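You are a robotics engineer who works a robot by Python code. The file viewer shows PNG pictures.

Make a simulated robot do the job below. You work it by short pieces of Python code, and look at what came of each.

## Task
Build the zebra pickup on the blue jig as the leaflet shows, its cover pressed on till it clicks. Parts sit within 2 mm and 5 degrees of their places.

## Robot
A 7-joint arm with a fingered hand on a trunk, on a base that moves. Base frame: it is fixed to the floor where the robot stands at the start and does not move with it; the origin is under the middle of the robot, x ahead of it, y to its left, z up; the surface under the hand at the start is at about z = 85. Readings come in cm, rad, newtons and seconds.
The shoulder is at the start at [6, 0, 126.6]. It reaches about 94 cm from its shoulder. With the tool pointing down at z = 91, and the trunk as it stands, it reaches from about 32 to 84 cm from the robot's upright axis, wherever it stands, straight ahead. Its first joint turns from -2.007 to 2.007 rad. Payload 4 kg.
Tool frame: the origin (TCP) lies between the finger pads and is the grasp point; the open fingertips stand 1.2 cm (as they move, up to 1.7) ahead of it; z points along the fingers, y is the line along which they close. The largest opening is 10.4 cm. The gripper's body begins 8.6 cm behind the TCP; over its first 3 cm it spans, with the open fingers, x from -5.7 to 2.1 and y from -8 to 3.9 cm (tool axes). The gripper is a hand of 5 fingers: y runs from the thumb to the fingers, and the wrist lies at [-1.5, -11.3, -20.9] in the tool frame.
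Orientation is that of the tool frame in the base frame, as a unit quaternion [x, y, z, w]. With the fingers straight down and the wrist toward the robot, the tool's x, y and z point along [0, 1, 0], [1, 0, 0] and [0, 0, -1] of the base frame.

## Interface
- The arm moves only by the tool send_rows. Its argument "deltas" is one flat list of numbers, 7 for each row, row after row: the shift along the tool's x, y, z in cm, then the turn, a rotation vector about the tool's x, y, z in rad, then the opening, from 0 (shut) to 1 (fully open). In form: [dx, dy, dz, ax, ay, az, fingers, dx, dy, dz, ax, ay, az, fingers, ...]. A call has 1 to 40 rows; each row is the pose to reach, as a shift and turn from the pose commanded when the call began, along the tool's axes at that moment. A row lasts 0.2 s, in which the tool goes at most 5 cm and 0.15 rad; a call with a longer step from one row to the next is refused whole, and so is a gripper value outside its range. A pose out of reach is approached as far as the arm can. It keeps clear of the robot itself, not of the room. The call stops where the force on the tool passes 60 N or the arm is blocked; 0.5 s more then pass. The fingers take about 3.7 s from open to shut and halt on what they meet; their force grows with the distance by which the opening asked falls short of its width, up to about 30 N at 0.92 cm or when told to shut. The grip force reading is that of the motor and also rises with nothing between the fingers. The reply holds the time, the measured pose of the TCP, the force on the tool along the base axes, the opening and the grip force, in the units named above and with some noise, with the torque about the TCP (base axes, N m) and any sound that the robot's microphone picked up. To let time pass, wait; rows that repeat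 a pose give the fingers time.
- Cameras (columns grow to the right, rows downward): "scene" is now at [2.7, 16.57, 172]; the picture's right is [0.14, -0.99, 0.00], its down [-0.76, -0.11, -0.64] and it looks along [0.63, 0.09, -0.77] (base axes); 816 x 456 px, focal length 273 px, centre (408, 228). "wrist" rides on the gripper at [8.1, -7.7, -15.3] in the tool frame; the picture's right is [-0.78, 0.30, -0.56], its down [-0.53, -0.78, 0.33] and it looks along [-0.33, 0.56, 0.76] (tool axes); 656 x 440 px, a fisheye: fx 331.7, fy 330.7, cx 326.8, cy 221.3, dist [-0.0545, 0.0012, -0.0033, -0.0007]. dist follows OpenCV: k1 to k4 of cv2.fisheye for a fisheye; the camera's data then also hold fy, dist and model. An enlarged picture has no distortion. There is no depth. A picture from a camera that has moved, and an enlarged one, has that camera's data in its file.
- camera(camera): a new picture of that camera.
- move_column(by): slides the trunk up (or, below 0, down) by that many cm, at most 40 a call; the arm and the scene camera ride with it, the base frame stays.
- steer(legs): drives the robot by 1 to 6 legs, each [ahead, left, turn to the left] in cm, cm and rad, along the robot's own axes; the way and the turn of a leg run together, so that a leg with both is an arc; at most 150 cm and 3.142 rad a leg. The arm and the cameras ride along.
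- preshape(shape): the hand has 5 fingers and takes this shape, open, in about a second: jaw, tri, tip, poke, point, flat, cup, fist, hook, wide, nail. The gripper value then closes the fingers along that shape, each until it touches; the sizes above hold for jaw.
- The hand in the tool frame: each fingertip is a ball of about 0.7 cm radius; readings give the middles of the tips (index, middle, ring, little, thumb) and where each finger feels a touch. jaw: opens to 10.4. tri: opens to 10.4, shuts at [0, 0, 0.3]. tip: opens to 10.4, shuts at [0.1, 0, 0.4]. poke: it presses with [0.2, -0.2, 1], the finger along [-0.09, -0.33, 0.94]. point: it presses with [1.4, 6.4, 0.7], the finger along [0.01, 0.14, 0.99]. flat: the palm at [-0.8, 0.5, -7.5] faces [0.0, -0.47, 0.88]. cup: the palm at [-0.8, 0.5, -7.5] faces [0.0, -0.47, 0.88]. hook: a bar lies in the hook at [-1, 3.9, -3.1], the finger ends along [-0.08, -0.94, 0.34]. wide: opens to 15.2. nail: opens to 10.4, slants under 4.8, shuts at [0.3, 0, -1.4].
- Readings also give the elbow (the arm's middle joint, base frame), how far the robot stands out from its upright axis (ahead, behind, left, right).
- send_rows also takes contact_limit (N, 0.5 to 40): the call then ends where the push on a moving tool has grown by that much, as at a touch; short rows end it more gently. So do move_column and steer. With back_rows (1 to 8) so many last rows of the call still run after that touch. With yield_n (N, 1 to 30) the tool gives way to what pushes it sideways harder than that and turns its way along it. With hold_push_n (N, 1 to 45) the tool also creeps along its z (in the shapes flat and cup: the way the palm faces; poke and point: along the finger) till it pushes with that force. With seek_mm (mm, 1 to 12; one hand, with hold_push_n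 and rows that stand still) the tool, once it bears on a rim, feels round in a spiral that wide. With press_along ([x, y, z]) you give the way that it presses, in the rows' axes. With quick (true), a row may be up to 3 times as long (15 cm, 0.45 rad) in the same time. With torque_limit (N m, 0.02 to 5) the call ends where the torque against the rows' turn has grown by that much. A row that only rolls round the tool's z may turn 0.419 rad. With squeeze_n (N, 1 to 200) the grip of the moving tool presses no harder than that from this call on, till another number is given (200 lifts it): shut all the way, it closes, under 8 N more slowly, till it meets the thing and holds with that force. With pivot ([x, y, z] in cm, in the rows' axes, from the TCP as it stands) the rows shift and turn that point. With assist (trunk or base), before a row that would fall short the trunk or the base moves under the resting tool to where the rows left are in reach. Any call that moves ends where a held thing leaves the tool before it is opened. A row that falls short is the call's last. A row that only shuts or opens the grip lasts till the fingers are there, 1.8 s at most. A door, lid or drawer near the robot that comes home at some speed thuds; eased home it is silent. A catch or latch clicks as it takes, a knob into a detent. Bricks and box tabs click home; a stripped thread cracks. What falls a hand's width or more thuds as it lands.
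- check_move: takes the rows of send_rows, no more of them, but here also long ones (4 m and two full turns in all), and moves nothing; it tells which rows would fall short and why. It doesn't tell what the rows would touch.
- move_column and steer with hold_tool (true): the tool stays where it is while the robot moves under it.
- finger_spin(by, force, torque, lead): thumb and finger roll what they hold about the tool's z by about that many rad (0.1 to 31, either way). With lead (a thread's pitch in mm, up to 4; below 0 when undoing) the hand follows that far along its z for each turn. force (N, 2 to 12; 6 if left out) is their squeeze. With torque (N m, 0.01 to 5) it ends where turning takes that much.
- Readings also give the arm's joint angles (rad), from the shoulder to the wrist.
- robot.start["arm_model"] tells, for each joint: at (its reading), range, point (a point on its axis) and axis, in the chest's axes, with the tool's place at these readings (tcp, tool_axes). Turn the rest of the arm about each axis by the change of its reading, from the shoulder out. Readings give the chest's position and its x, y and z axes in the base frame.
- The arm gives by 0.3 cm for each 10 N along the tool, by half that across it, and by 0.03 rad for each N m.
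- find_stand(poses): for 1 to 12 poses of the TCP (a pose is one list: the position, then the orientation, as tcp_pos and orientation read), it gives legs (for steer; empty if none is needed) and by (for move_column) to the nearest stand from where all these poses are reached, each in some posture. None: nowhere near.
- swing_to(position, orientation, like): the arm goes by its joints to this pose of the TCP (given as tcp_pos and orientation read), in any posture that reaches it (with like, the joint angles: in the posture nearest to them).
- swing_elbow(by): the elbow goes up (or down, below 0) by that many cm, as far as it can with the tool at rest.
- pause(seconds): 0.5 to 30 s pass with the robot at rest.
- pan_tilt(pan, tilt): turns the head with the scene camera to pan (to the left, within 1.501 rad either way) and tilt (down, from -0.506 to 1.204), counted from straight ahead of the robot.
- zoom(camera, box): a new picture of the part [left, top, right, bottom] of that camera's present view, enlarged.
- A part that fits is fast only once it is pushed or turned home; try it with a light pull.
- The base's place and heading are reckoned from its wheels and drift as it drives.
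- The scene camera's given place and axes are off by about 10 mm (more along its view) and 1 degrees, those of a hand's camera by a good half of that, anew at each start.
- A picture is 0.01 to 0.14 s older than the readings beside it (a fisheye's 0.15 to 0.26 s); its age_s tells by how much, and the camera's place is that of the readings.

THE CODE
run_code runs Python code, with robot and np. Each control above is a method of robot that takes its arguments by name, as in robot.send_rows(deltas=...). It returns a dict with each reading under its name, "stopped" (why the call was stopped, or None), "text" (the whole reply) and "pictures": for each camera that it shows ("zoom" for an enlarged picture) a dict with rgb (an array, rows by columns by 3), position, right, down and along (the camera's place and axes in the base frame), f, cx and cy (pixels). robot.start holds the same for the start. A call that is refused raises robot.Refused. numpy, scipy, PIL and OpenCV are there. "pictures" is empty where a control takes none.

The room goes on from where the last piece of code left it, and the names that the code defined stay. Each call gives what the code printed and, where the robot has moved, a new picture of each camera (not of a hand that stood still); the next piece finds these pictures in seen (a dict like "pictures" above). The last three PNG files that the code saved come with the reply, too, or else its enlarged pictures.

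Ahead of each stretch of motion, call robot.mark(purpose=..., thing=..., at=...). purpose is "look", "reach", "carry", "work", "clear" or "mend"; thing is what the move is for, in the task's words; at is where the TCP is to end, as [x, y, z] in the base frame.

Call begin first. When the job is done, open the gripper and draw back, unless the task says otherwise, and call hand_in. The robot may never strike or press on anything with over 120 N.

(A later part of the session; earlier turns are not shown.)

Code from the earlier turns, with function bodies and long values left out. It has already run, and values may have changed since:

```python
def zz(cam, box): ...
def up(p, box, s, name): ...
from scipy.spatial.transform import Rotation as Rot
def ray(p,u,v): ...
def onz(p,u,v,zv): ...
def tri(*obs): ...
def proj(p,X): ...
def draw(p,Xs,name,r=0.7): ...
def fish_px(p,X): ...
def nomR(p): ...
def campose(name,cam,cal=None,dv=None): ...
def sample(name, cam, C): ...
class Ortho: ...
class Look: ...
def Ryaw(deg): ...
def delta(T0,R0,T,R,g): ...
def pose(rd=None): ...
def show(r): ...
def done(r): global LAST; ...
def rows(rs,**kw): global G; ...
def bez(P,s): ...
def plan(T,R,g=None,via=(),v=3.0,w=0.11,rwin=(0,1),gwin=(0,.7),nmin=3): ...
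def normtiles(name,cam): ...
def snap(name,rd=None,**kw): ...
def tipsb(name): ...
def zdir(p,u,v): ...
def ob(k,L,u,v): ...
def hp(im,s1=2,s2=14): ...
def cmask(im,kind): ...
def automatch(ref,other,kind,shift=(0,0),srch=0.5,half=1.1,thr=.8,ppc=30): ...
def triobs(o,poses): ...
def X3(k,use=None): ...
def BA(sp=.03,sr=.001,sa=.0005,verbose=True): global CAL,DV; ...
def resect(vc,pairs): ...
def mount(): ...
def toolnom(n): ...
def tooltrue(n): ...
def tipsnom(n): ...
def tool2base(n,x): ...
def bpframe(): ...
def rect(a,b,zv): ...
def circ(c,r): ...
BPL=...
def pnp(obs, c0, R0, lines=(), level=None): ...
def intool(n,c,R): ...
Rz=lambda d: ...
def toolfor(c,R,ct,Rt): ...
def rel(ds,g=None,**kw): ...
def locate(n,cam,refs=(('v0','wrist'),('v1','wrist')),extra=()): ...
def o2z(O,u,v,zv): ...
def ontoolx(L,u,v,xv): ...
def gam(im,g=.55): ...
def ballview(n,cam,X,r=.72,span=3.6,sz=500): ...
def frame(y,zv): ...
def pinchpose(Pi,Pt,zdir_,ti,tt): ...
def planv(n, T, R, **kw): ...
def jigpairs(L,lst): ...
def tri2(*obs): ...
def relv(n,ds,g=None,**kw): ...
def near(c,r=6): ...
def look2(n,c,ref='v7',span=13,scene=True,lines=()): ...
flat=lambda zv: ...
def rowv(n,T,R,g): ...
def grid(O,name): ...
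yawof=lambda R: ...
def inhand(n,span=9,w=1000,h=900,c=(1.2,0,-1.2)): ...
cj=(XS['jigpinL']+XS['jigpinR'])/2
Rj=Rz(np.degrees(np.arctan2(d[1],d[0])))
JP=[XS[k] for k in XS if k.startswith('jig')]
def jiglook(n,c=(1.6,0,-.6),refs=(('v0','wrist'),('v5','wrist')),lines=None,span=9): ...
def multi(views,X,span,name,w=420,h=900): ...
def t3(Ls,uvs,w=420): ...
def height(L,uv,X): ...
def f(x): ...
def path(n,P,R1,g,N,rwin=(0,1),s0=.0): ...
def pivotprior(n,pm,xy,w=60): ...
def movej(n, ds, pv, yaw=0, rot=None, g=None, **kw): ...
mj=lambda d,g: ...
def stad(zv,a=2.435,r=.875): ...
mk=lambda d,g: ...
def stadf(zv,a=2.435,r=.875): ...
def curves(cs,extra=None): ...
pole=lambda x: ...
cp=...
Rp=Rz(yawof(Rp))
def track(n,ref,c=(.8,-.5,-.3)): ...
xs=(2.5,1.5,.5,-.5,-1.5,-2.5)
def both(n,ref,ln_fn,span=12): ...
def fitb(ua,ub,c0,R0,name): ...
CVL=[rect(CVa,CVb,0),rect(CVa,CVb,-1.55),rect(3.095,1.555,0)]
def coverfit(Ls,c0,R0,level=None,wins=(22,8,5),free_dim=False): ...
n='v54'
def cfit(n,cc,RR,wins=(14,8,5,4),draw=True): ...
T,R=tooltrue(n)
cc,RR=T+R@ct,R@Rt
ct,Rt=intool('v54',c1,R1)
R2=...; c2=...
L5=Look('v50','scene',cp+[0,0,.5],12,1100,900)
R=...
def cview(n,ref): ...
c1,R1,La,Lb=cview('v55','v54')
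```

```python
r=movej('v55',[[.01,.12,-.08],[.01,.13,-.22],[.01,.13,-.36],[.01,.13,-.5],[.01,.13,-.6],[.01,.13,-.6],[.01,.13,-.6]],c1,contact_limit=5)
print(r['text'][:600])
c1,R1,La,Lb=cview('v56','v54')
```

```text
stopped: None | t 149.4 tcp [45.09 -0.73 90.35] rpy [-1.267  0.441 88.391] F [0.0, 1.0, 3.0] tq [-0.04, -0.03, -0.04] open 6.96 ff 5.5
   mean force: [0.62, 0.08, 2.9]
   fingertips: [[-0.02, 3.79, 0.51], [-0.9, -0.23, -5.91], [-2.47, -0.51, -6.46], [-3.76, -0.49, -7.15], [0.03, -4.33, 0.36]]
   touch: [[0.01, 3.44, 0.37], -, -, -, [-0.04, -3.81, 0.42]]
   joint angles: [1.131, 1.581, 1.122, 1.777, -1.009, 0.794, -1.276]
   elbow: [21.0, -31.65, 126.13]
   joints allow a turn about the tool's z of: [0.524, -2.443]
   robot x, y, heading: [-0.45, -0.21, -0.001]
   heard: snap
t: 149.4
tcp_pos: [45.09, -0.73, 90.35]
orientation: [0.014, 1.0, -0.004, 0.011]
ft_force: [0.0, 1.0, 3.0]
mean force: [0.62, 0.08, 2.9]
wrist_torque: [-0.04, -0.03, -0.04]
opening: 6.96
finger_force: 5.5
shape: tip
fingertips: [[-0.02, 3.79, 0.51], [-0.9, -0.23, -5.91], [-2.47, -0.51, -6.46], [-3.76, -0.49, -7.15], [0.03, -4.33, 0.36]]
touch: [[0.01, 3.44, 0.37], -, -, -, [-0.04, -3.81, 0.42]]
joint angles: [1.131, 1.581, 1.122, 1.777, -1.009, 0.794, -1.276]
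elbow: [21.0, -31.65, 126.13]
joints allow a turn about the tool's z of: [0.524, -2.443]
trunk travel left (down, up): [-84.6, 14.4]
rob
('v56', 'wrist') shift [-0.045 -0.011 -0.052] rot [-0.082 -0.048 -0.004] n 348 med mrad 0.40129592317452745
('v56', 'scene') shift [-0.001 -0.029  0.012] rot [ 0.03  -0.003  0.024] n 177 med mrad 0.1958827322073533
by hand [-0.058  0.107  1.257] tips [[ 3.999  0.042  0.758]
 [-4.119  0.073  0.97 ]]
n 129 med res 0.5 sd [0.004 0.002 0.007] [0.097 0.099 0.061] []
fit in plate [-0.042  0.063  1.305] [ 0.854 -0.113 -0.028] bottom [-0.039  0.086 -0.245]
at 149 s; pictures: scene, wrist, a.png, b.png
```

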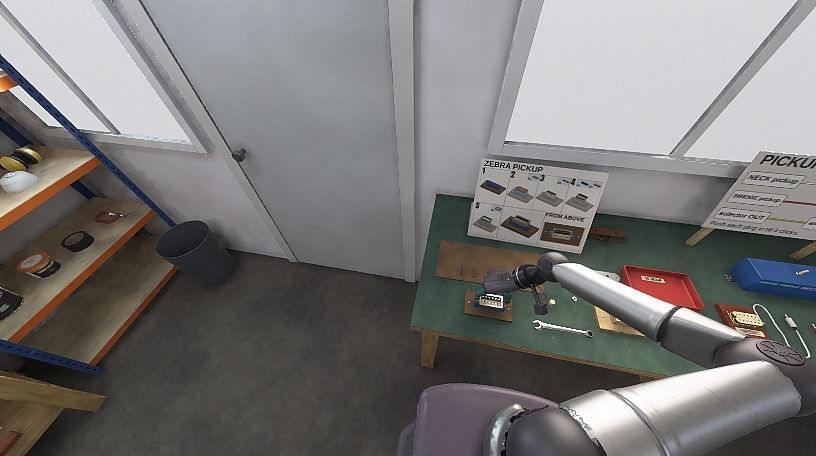

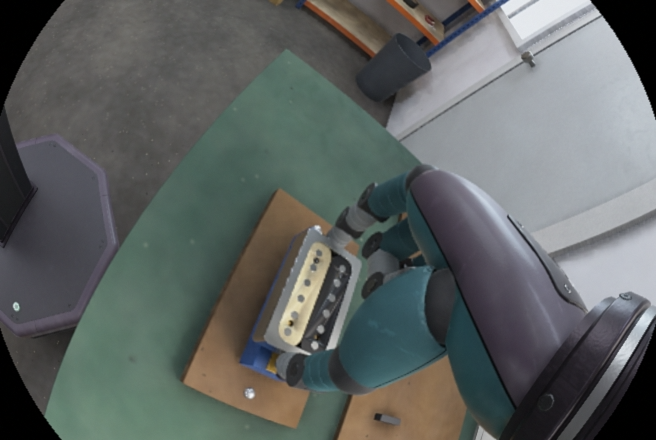

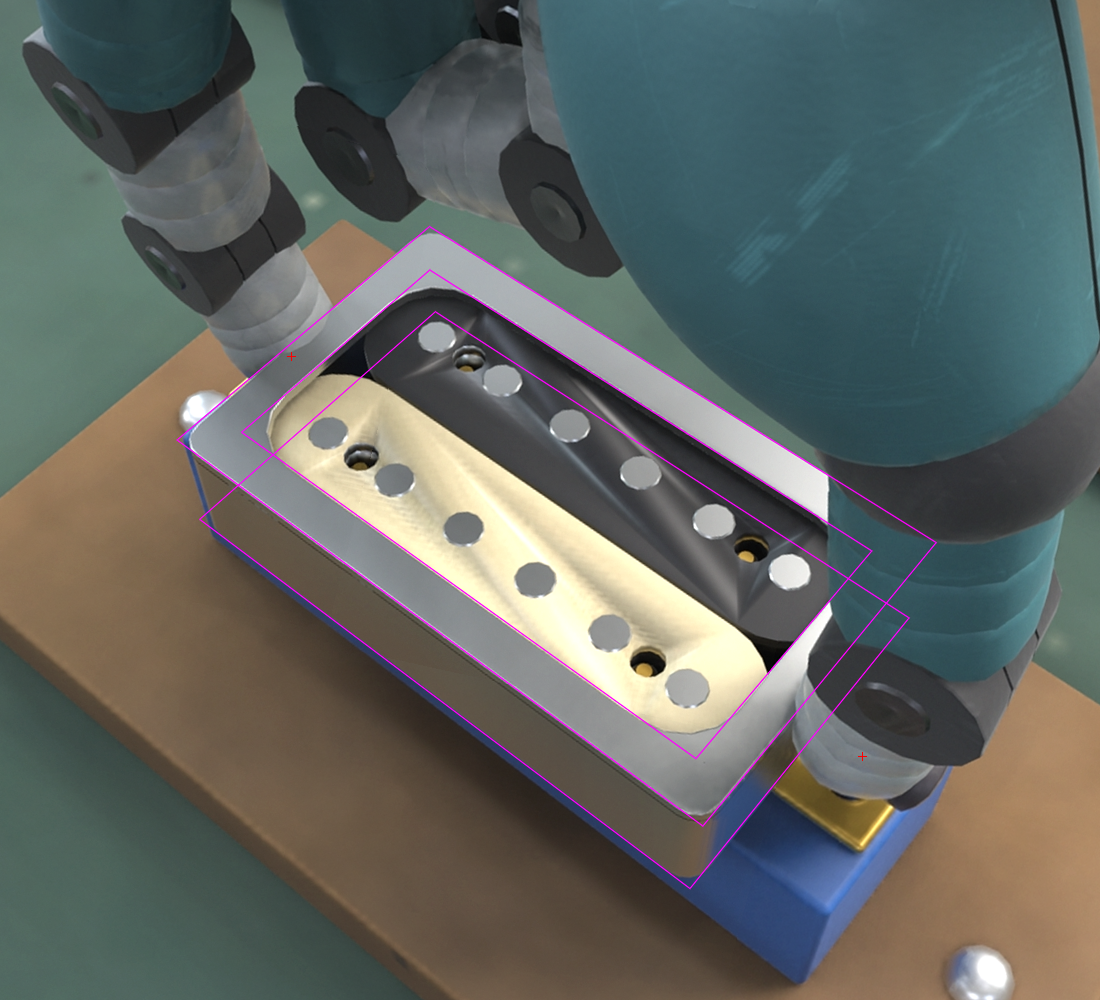

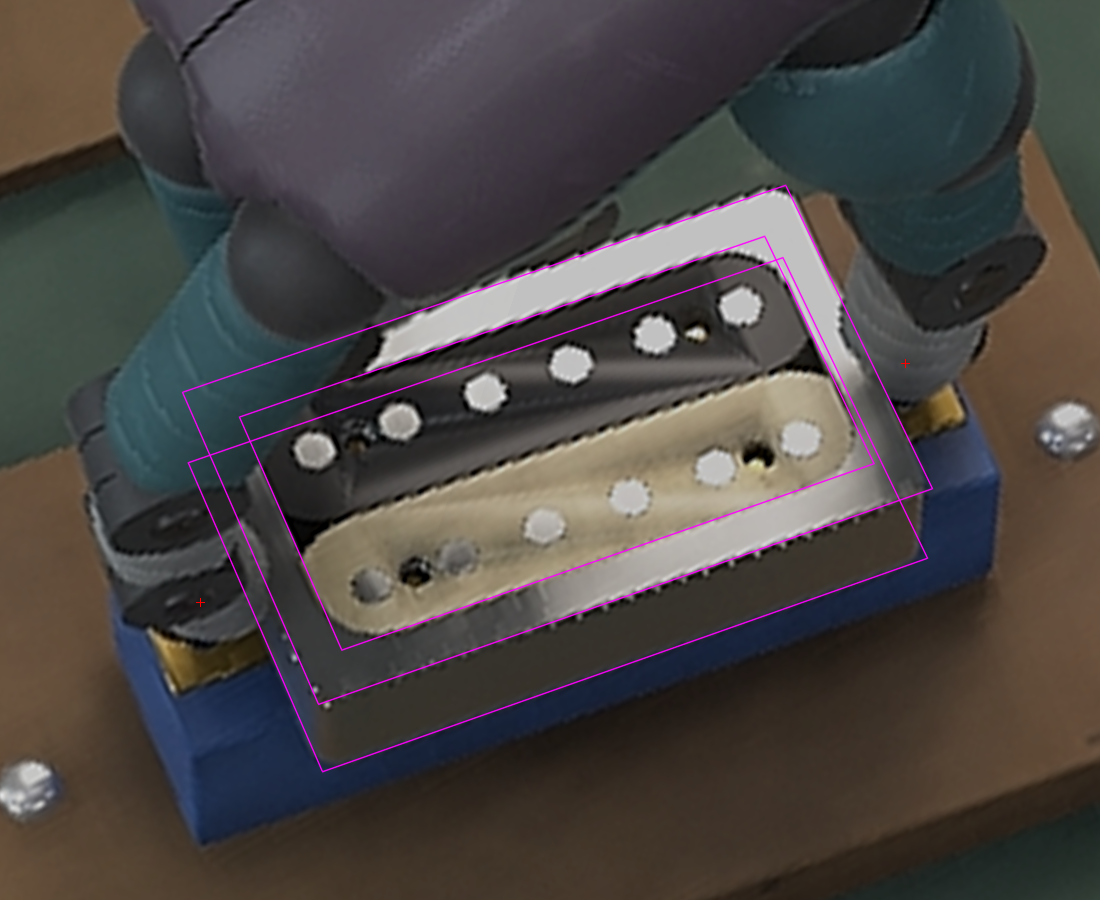

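```python
print(r['text'][600:])
robot.mark(purpose='work',thing='cover',at=[45.1,-0.73,90.65])
r=movej('v56',[[0,-.02,.17],[0,-.02,.33],[0,-.02,.33],[0,-.02,.33],[0,-.02,.33]],c1)
c1,R1,La,Lb=cview('v57','v56')
```

```text
ot x, y, heading: [-0.45, -0.21, -0.001]
stands out: [51.3, 27.6, 27.6, 39.4]
chest position: [0.06, 0.03, 126.54]
chest axes: [[1.0, 0.0, -0.0012], [0.0, 1.0, 0.0004], [0.0012, -0.0004, 1.0]]
head pan, tilt: [0.143, 0.878]
heard: snap
stopped: None | t 150.5 tcp [45.17 -0.65 90.45] rpy [-1.265  0.327 88.507] F [0.2, -0.6, -1.5] tq [-0.02, -0.01, 0.01] open 6.97 ff 6.3
   mean force: [0.14, -0.49, -1.59]
   fingertips: [[-0.02, 3.79, 0.51], [-0.9, -0.23, -5.91], [-2.47, -0.51, -6.46], [-3.76, -0.49, -7.15], [-0.08, -4.39, 0.4]]
   touch: [[0.16, 3.47, 0.35], -, -, -, [-0.03, -3.78, 0.42]]
   joint angles: [1.133, 1.578, 1.126, 1.782, -1.005, 0.796, -1.274]
   elbow: [20.96, -31.73, 126.52]
   joints allow a turn about the tool's z of: [0.524, -2.443]
   robot x, y, heading: [-0.45, -0.21, -0.001]
('v57', 'wrist') shift [-0.168 -0.053 -0.027] rot [-0.138 -0.088 -0.031] n 371 med mrad 0.32918109652819466
('v57', 'scene') shift [ 0.011 -0.005  0.018] rot [0.017 0.003 0.018] n 179 med mrad 0.21372355554716807
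by hand [-0.018  0.128  1.448] tips [[ 4.04   0.066  0.951]
 [-4.139 -0.018  1.122]]
n 126 med res 0.49 sd [0.004 0.002 0.006] [0.098 0.107 0.063] []
fit in plate [-0.017  0.105  1.411] [-1.182 -0.622  0.034] bottom [ 0.     0.073 -0.139]
at 151 s; pictures: scene, wrist, a.png, b.png
```

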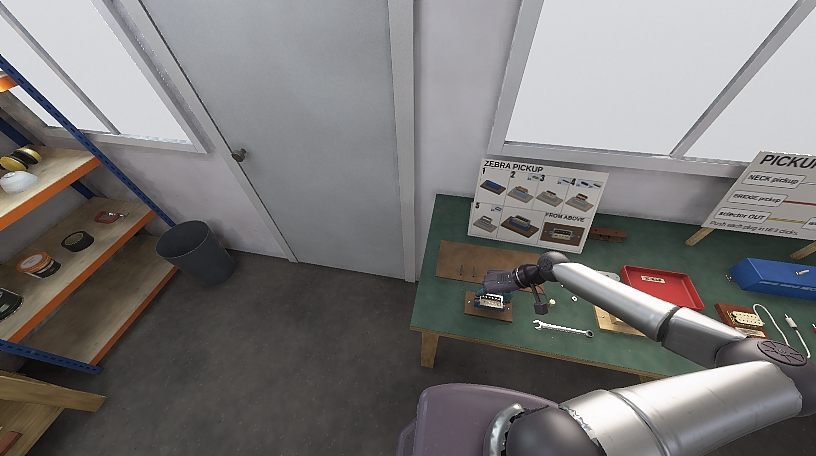

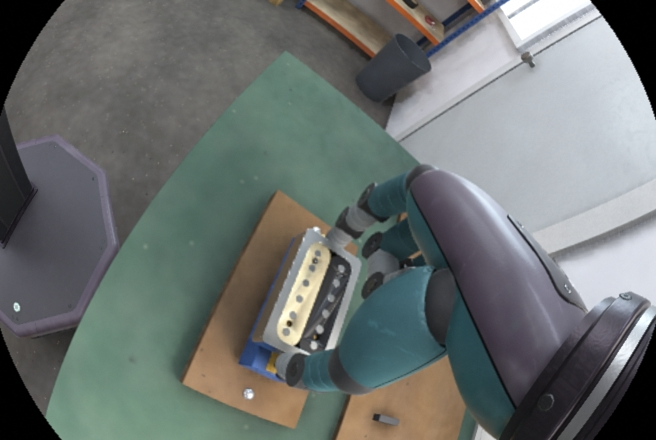

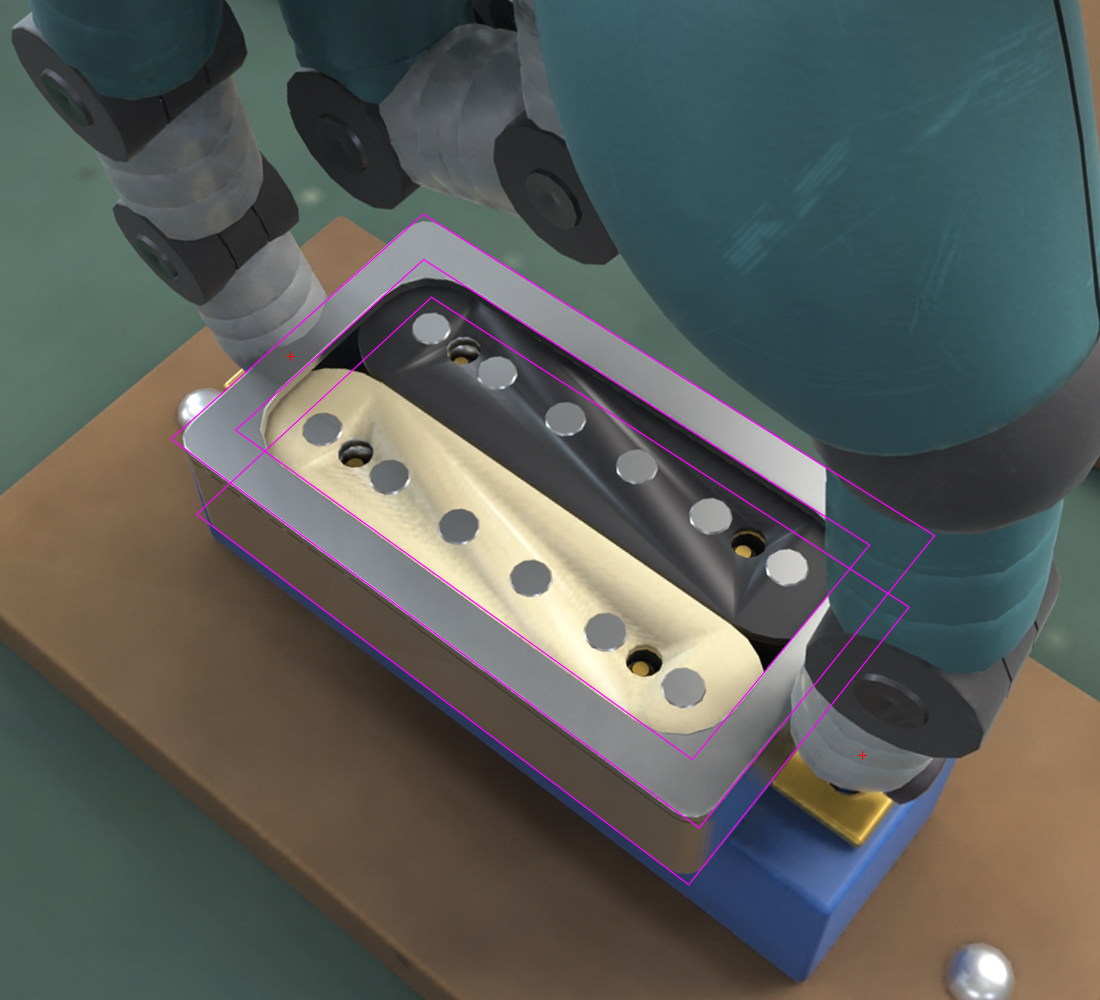

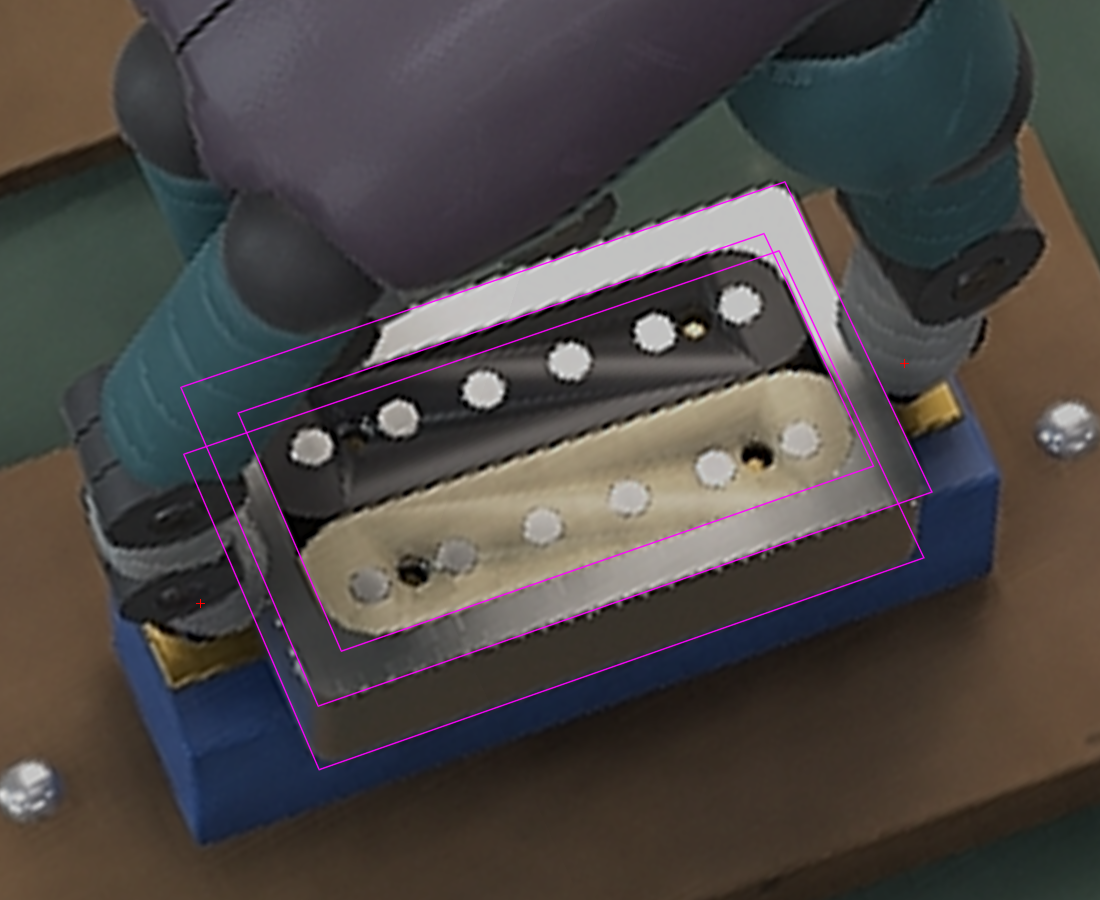

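```python
robot.mark(purpose='work',thing='cover',at=[45.2,-0.7,90.3])
r=movej('v57',[[-.02,-.06,-.15],[-.02,-.07,-.34],[-.02,-.07,-.34],[-.02,-.07,-.34]],c1)
c1,R1,La,Lb=cview('v58','v56')
```

```text
stopped: None | t 151.4 tcp [45.2  -0.74 90.37] rpy [-1.265  0.326 88.392] F [-1.1, 1.3, 4.3] tq [-0.06, 0.0, 0.01] open 6.96 ff 6.1
   mean force: [0.1, 0.88, 3.34]
   fingertips: [[0.07, 3.8, 0.44], [-0.9, -0.23, -5.91], [-2.47, -0.51, -6.46], [-3.76, -0.49, -7.15], [0.09, -4.47, 0.41]]
   touch: [[0.19, 3.38, 0.37], -, -, -, [0.1, -3.76, 0.35]]
   joint angles: [1.129, 1.583, 1.122, 1.773, -1.005, 0.796, -1.279]
   elbow: [21.05, -31.61, 126.22]
   joints allow a turn about the tool's z of: [0.524, -2.443]
   robot x, y, heading: [-0.45, -0.21, -0.001]
('v58', 'wrist') shift [-0.09  -0.    -0.017] rot [-0.077 -0.065  0.008] n 373 med mrad 0.3267530022701864
('v58', 'scene') shift [-0.008  0.023 -0.021] rot [-0.001 -0.016  0.016] n 175 med mrad 0.20019256095150545
by hand [-0.048  0.035  1.243] tips [[ 4.019  0.062  0.813]
 [-4.25   0.059  0.904]]
n 130 med res 0.55 sd [0.004 0.002 0.007] [0.097 0.099 0.061] []
fit in plate [-0.033  0.02   1.296] [ 0.82  -0.126 -0.03 ] bottom [-0.03   0.042 -0.253]
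at 151 s; pictures: scene, wrist, a.png, b.png
```

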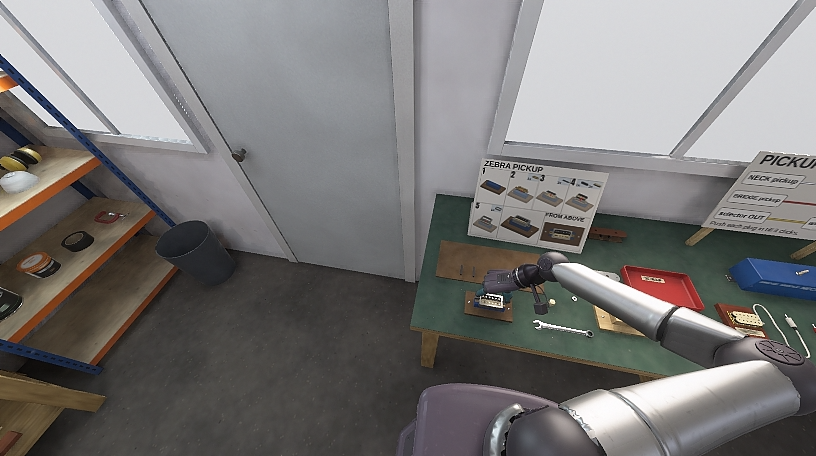

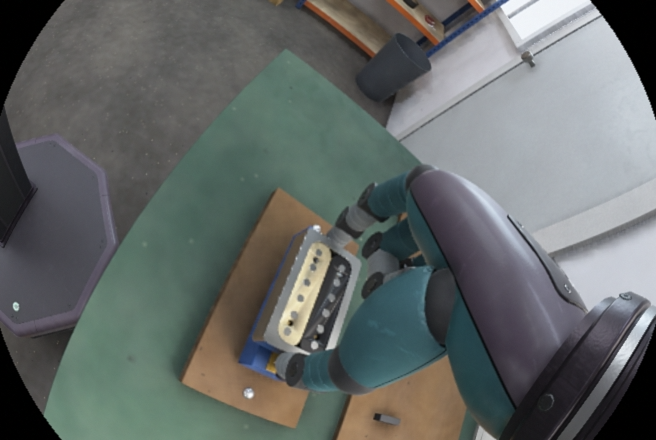

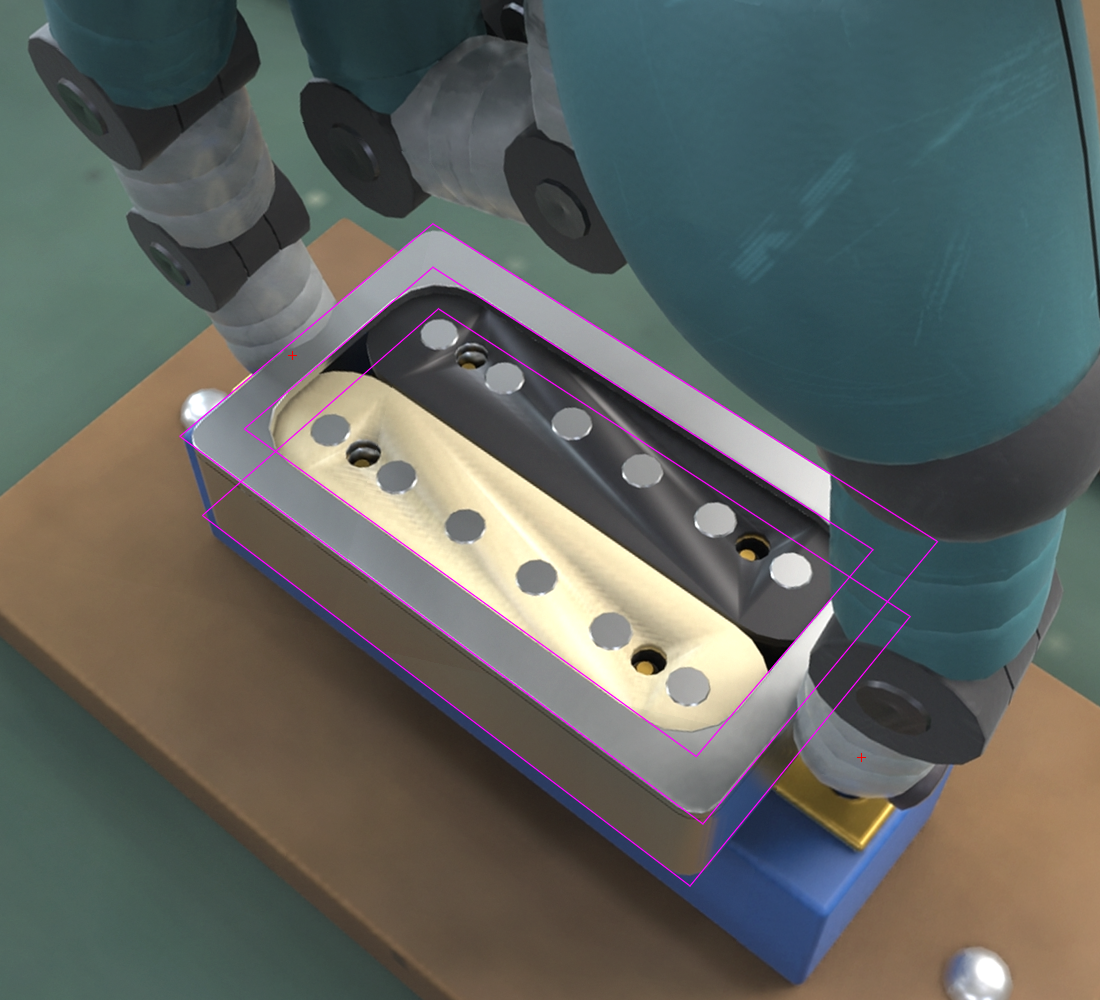

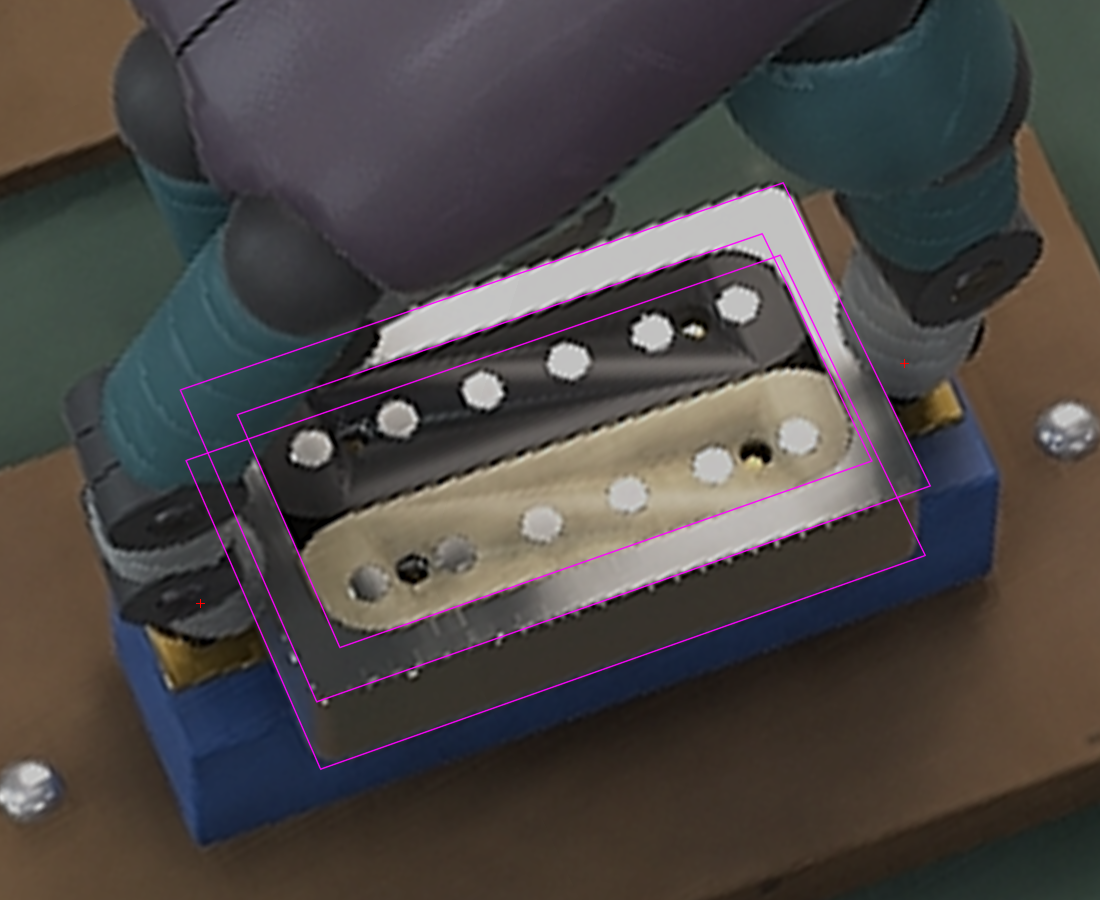

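```python
T,R=tooltrue('v58')
robot.mark(purpose='clear',thing='zebra pickup',at=list((T+[0,0,12]).round(2)))
d=lambda z:list(R.T@np.array([0,0,z],float))
r=rows([d(.08)+[0,0,0,.75],d(.12)+[0,0,0,.78],d(.3)+[0,0,0,.82],d(.9)+[0,0,0,.87],d(2.2)+[0,0,0,.92],d(4.2)+[0,0,0,.97],d(6.6)+[0,0,0,1],d(9)+[0,0,0,1],d(10.8)+[0,0,0,1],d(11.7)+[0,0,0,1],d(12)+[0,0,0,1]],squeeze_n=200)
done(robot.pause(seconds=0.5))
n='v59';snap(n);locate(n,'wrist',refs=(('v54','wrist'),('v7','wrist')));locate(n,'scene',refs=[('v0','scene')])
c1,R1,La,Lb=cfit(n,c1,R1,draw=False)
print('vs jig',(c1-cj)@Rj,np.degrees(Rot.from_matrix(Rj.T@R1).as_rotvec()))
La.save('a.png',[]);Lb.save('b.png',[])
```

```text
stopped: None | t 155.1 tcp [ 45.26  -0.66 102.13] rpy [-1.265  0.326 88.392] F [-0.3, 0.1, 0.3] tq [-0.03, -0.01, 0.02] open 9.23 ff 0.1
   fingertips: [[-0.02, 5.84, 0.21], [-0.98, -0.42, -4.66], [-2.5, -0.69, -5.5], [-3.67, -0.78, -6.18], [0.04, -6.01, 0.22]]
   joint angles: [1.189, 1.389, 1.328, 1.868, -0.857, 0.935, -1.187]
   elbow: [18.84, -31.7, 132.92]
   joints allow a turn about the tool's z of: [2.094, -2.443]
   robot x, y, heading: [-0.45, -0.21, -0.001]
stopped: None | t 155.7 tcp [ 45.23  -0.66 102.14] rpy [-1.265  0.326 88.392] F [-0.6, 0.5, 0.3] tq [0.0, 0.03, 0.01] open 9.23 ff 0.1
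   mean force: [-0.24, 0.16, 0.07]
   fingertips: [[-0.02, 5.84, 0.21], [-0.98, -0.42, -4.66], [-2.5, -0.69, -5.5], [-3.67, -0.78, -6.18], [0.04, -6.01, 0.22]]
   joint angles: [1.189, 1.389, 1.328, 1.868, -0.859, 0.935, -1.187]
   elbow: [18.8, -32.13, 132.96]
   robot x, y, heading: [-0.45, -0.21, -0.001]
('v59', 'wrist') shift [ 0.002 -0.032 -0.018] rot [-0.08   0.023  0.106] n 230 med mrad 0.7040087015776594
('v59', 'scene') shift [-0.009  0.047 -0.034] rot [-0.006 -0.017  0.003] n 185 med mrad 0.20179961190365484
n 146 med res 0.73 sd [0.004 0.002 0.008] [0.139 0.119 0.067] []
fit in plate [-0.064 -0.001  1.282] [ 0.716 -0.045 -0.115] bottom [-0.063  0.018 -0.268]
vs jig [-0.004  0.004  1.3  ] [ 0.716 -0.042  0.378]
at 161 s; pictures: scene, wrist, a.png, b.png
```

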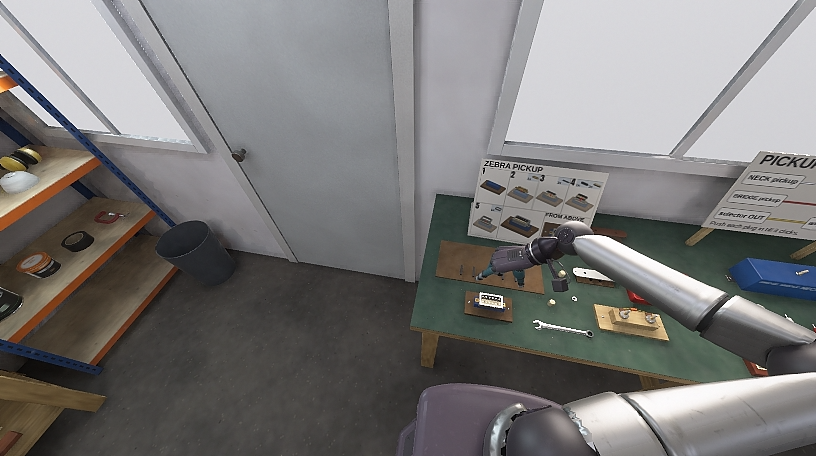

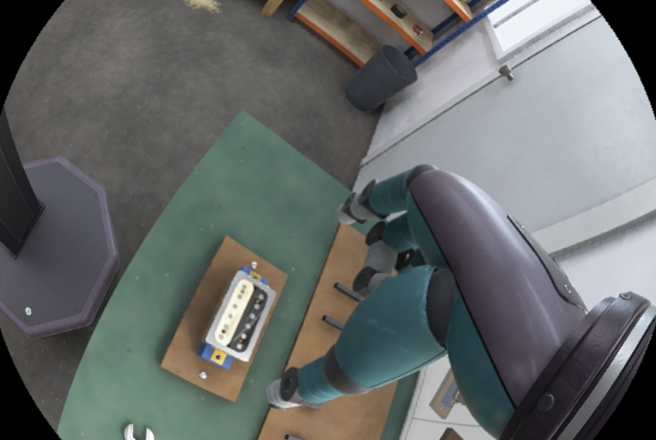

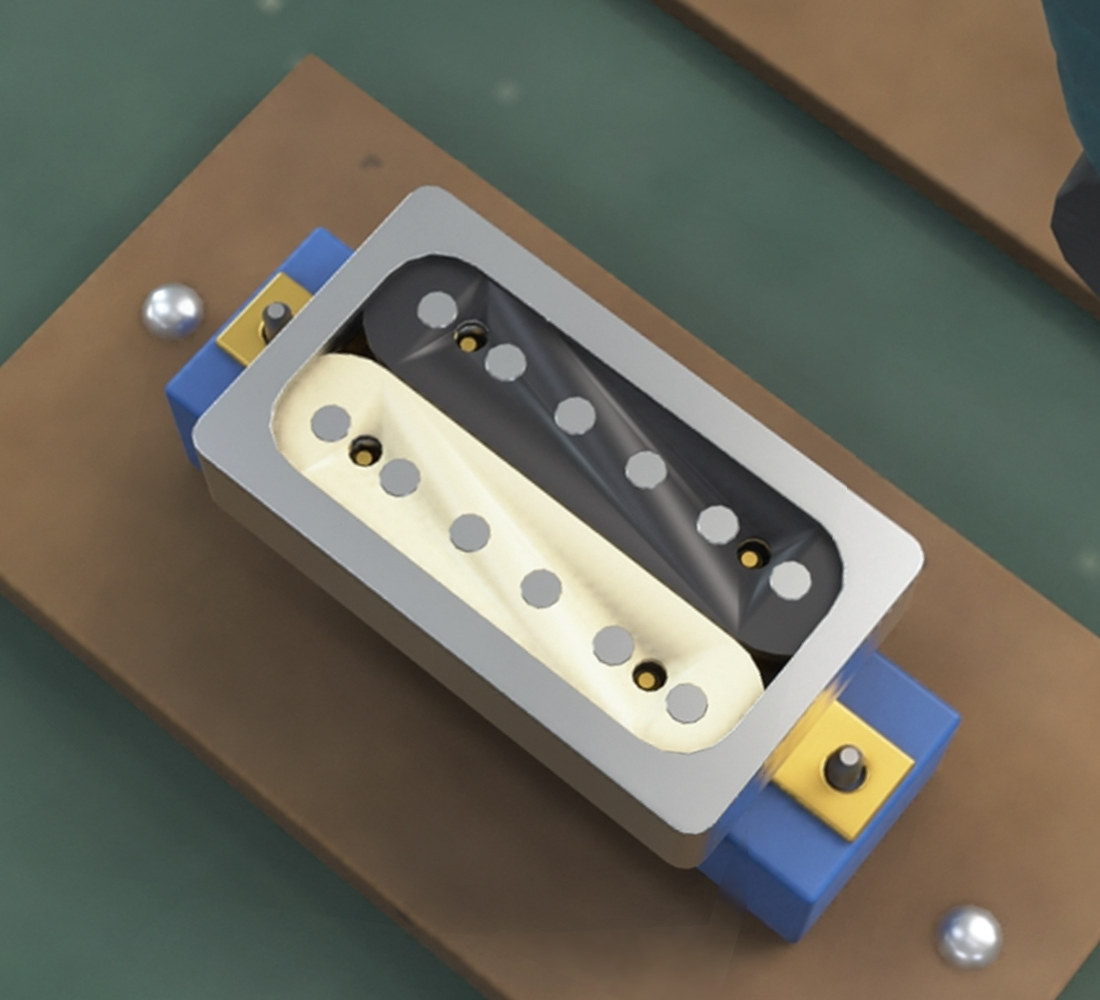

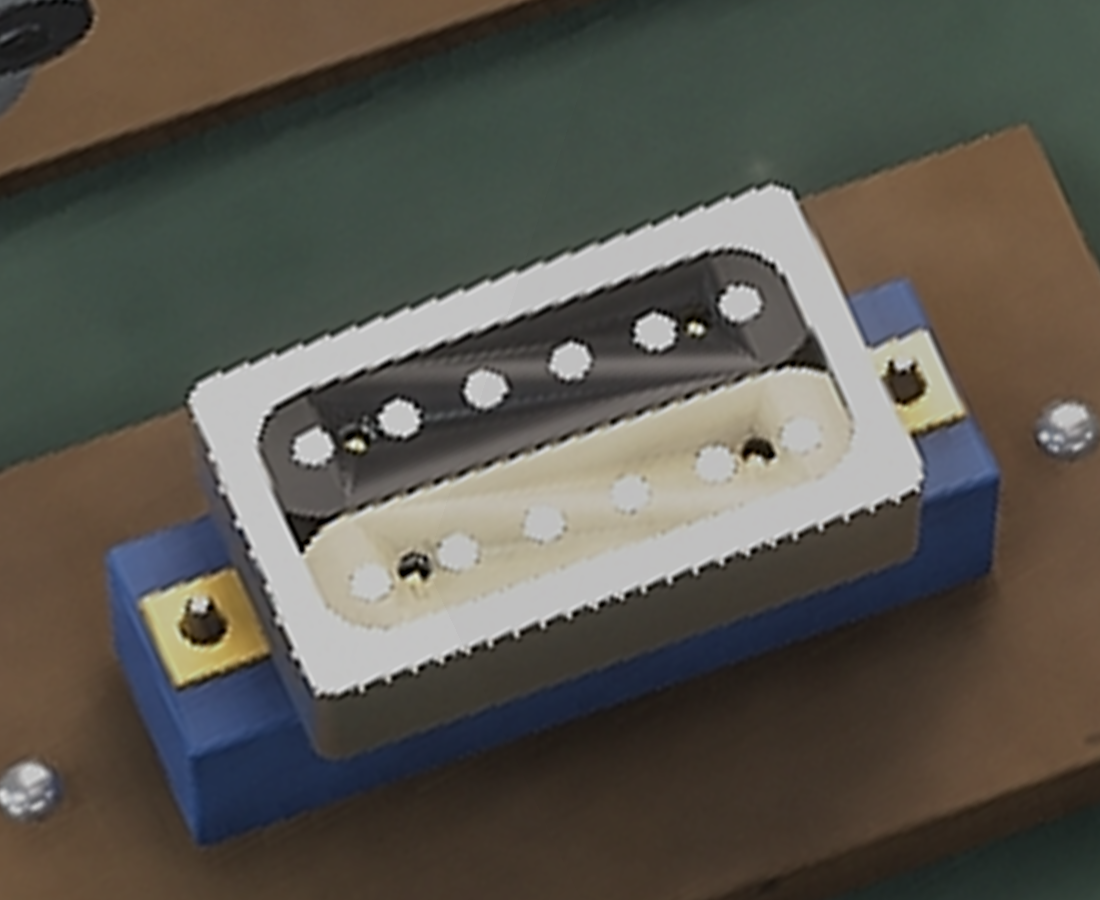

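Request:
hand_in()

```text
Handed in.
```

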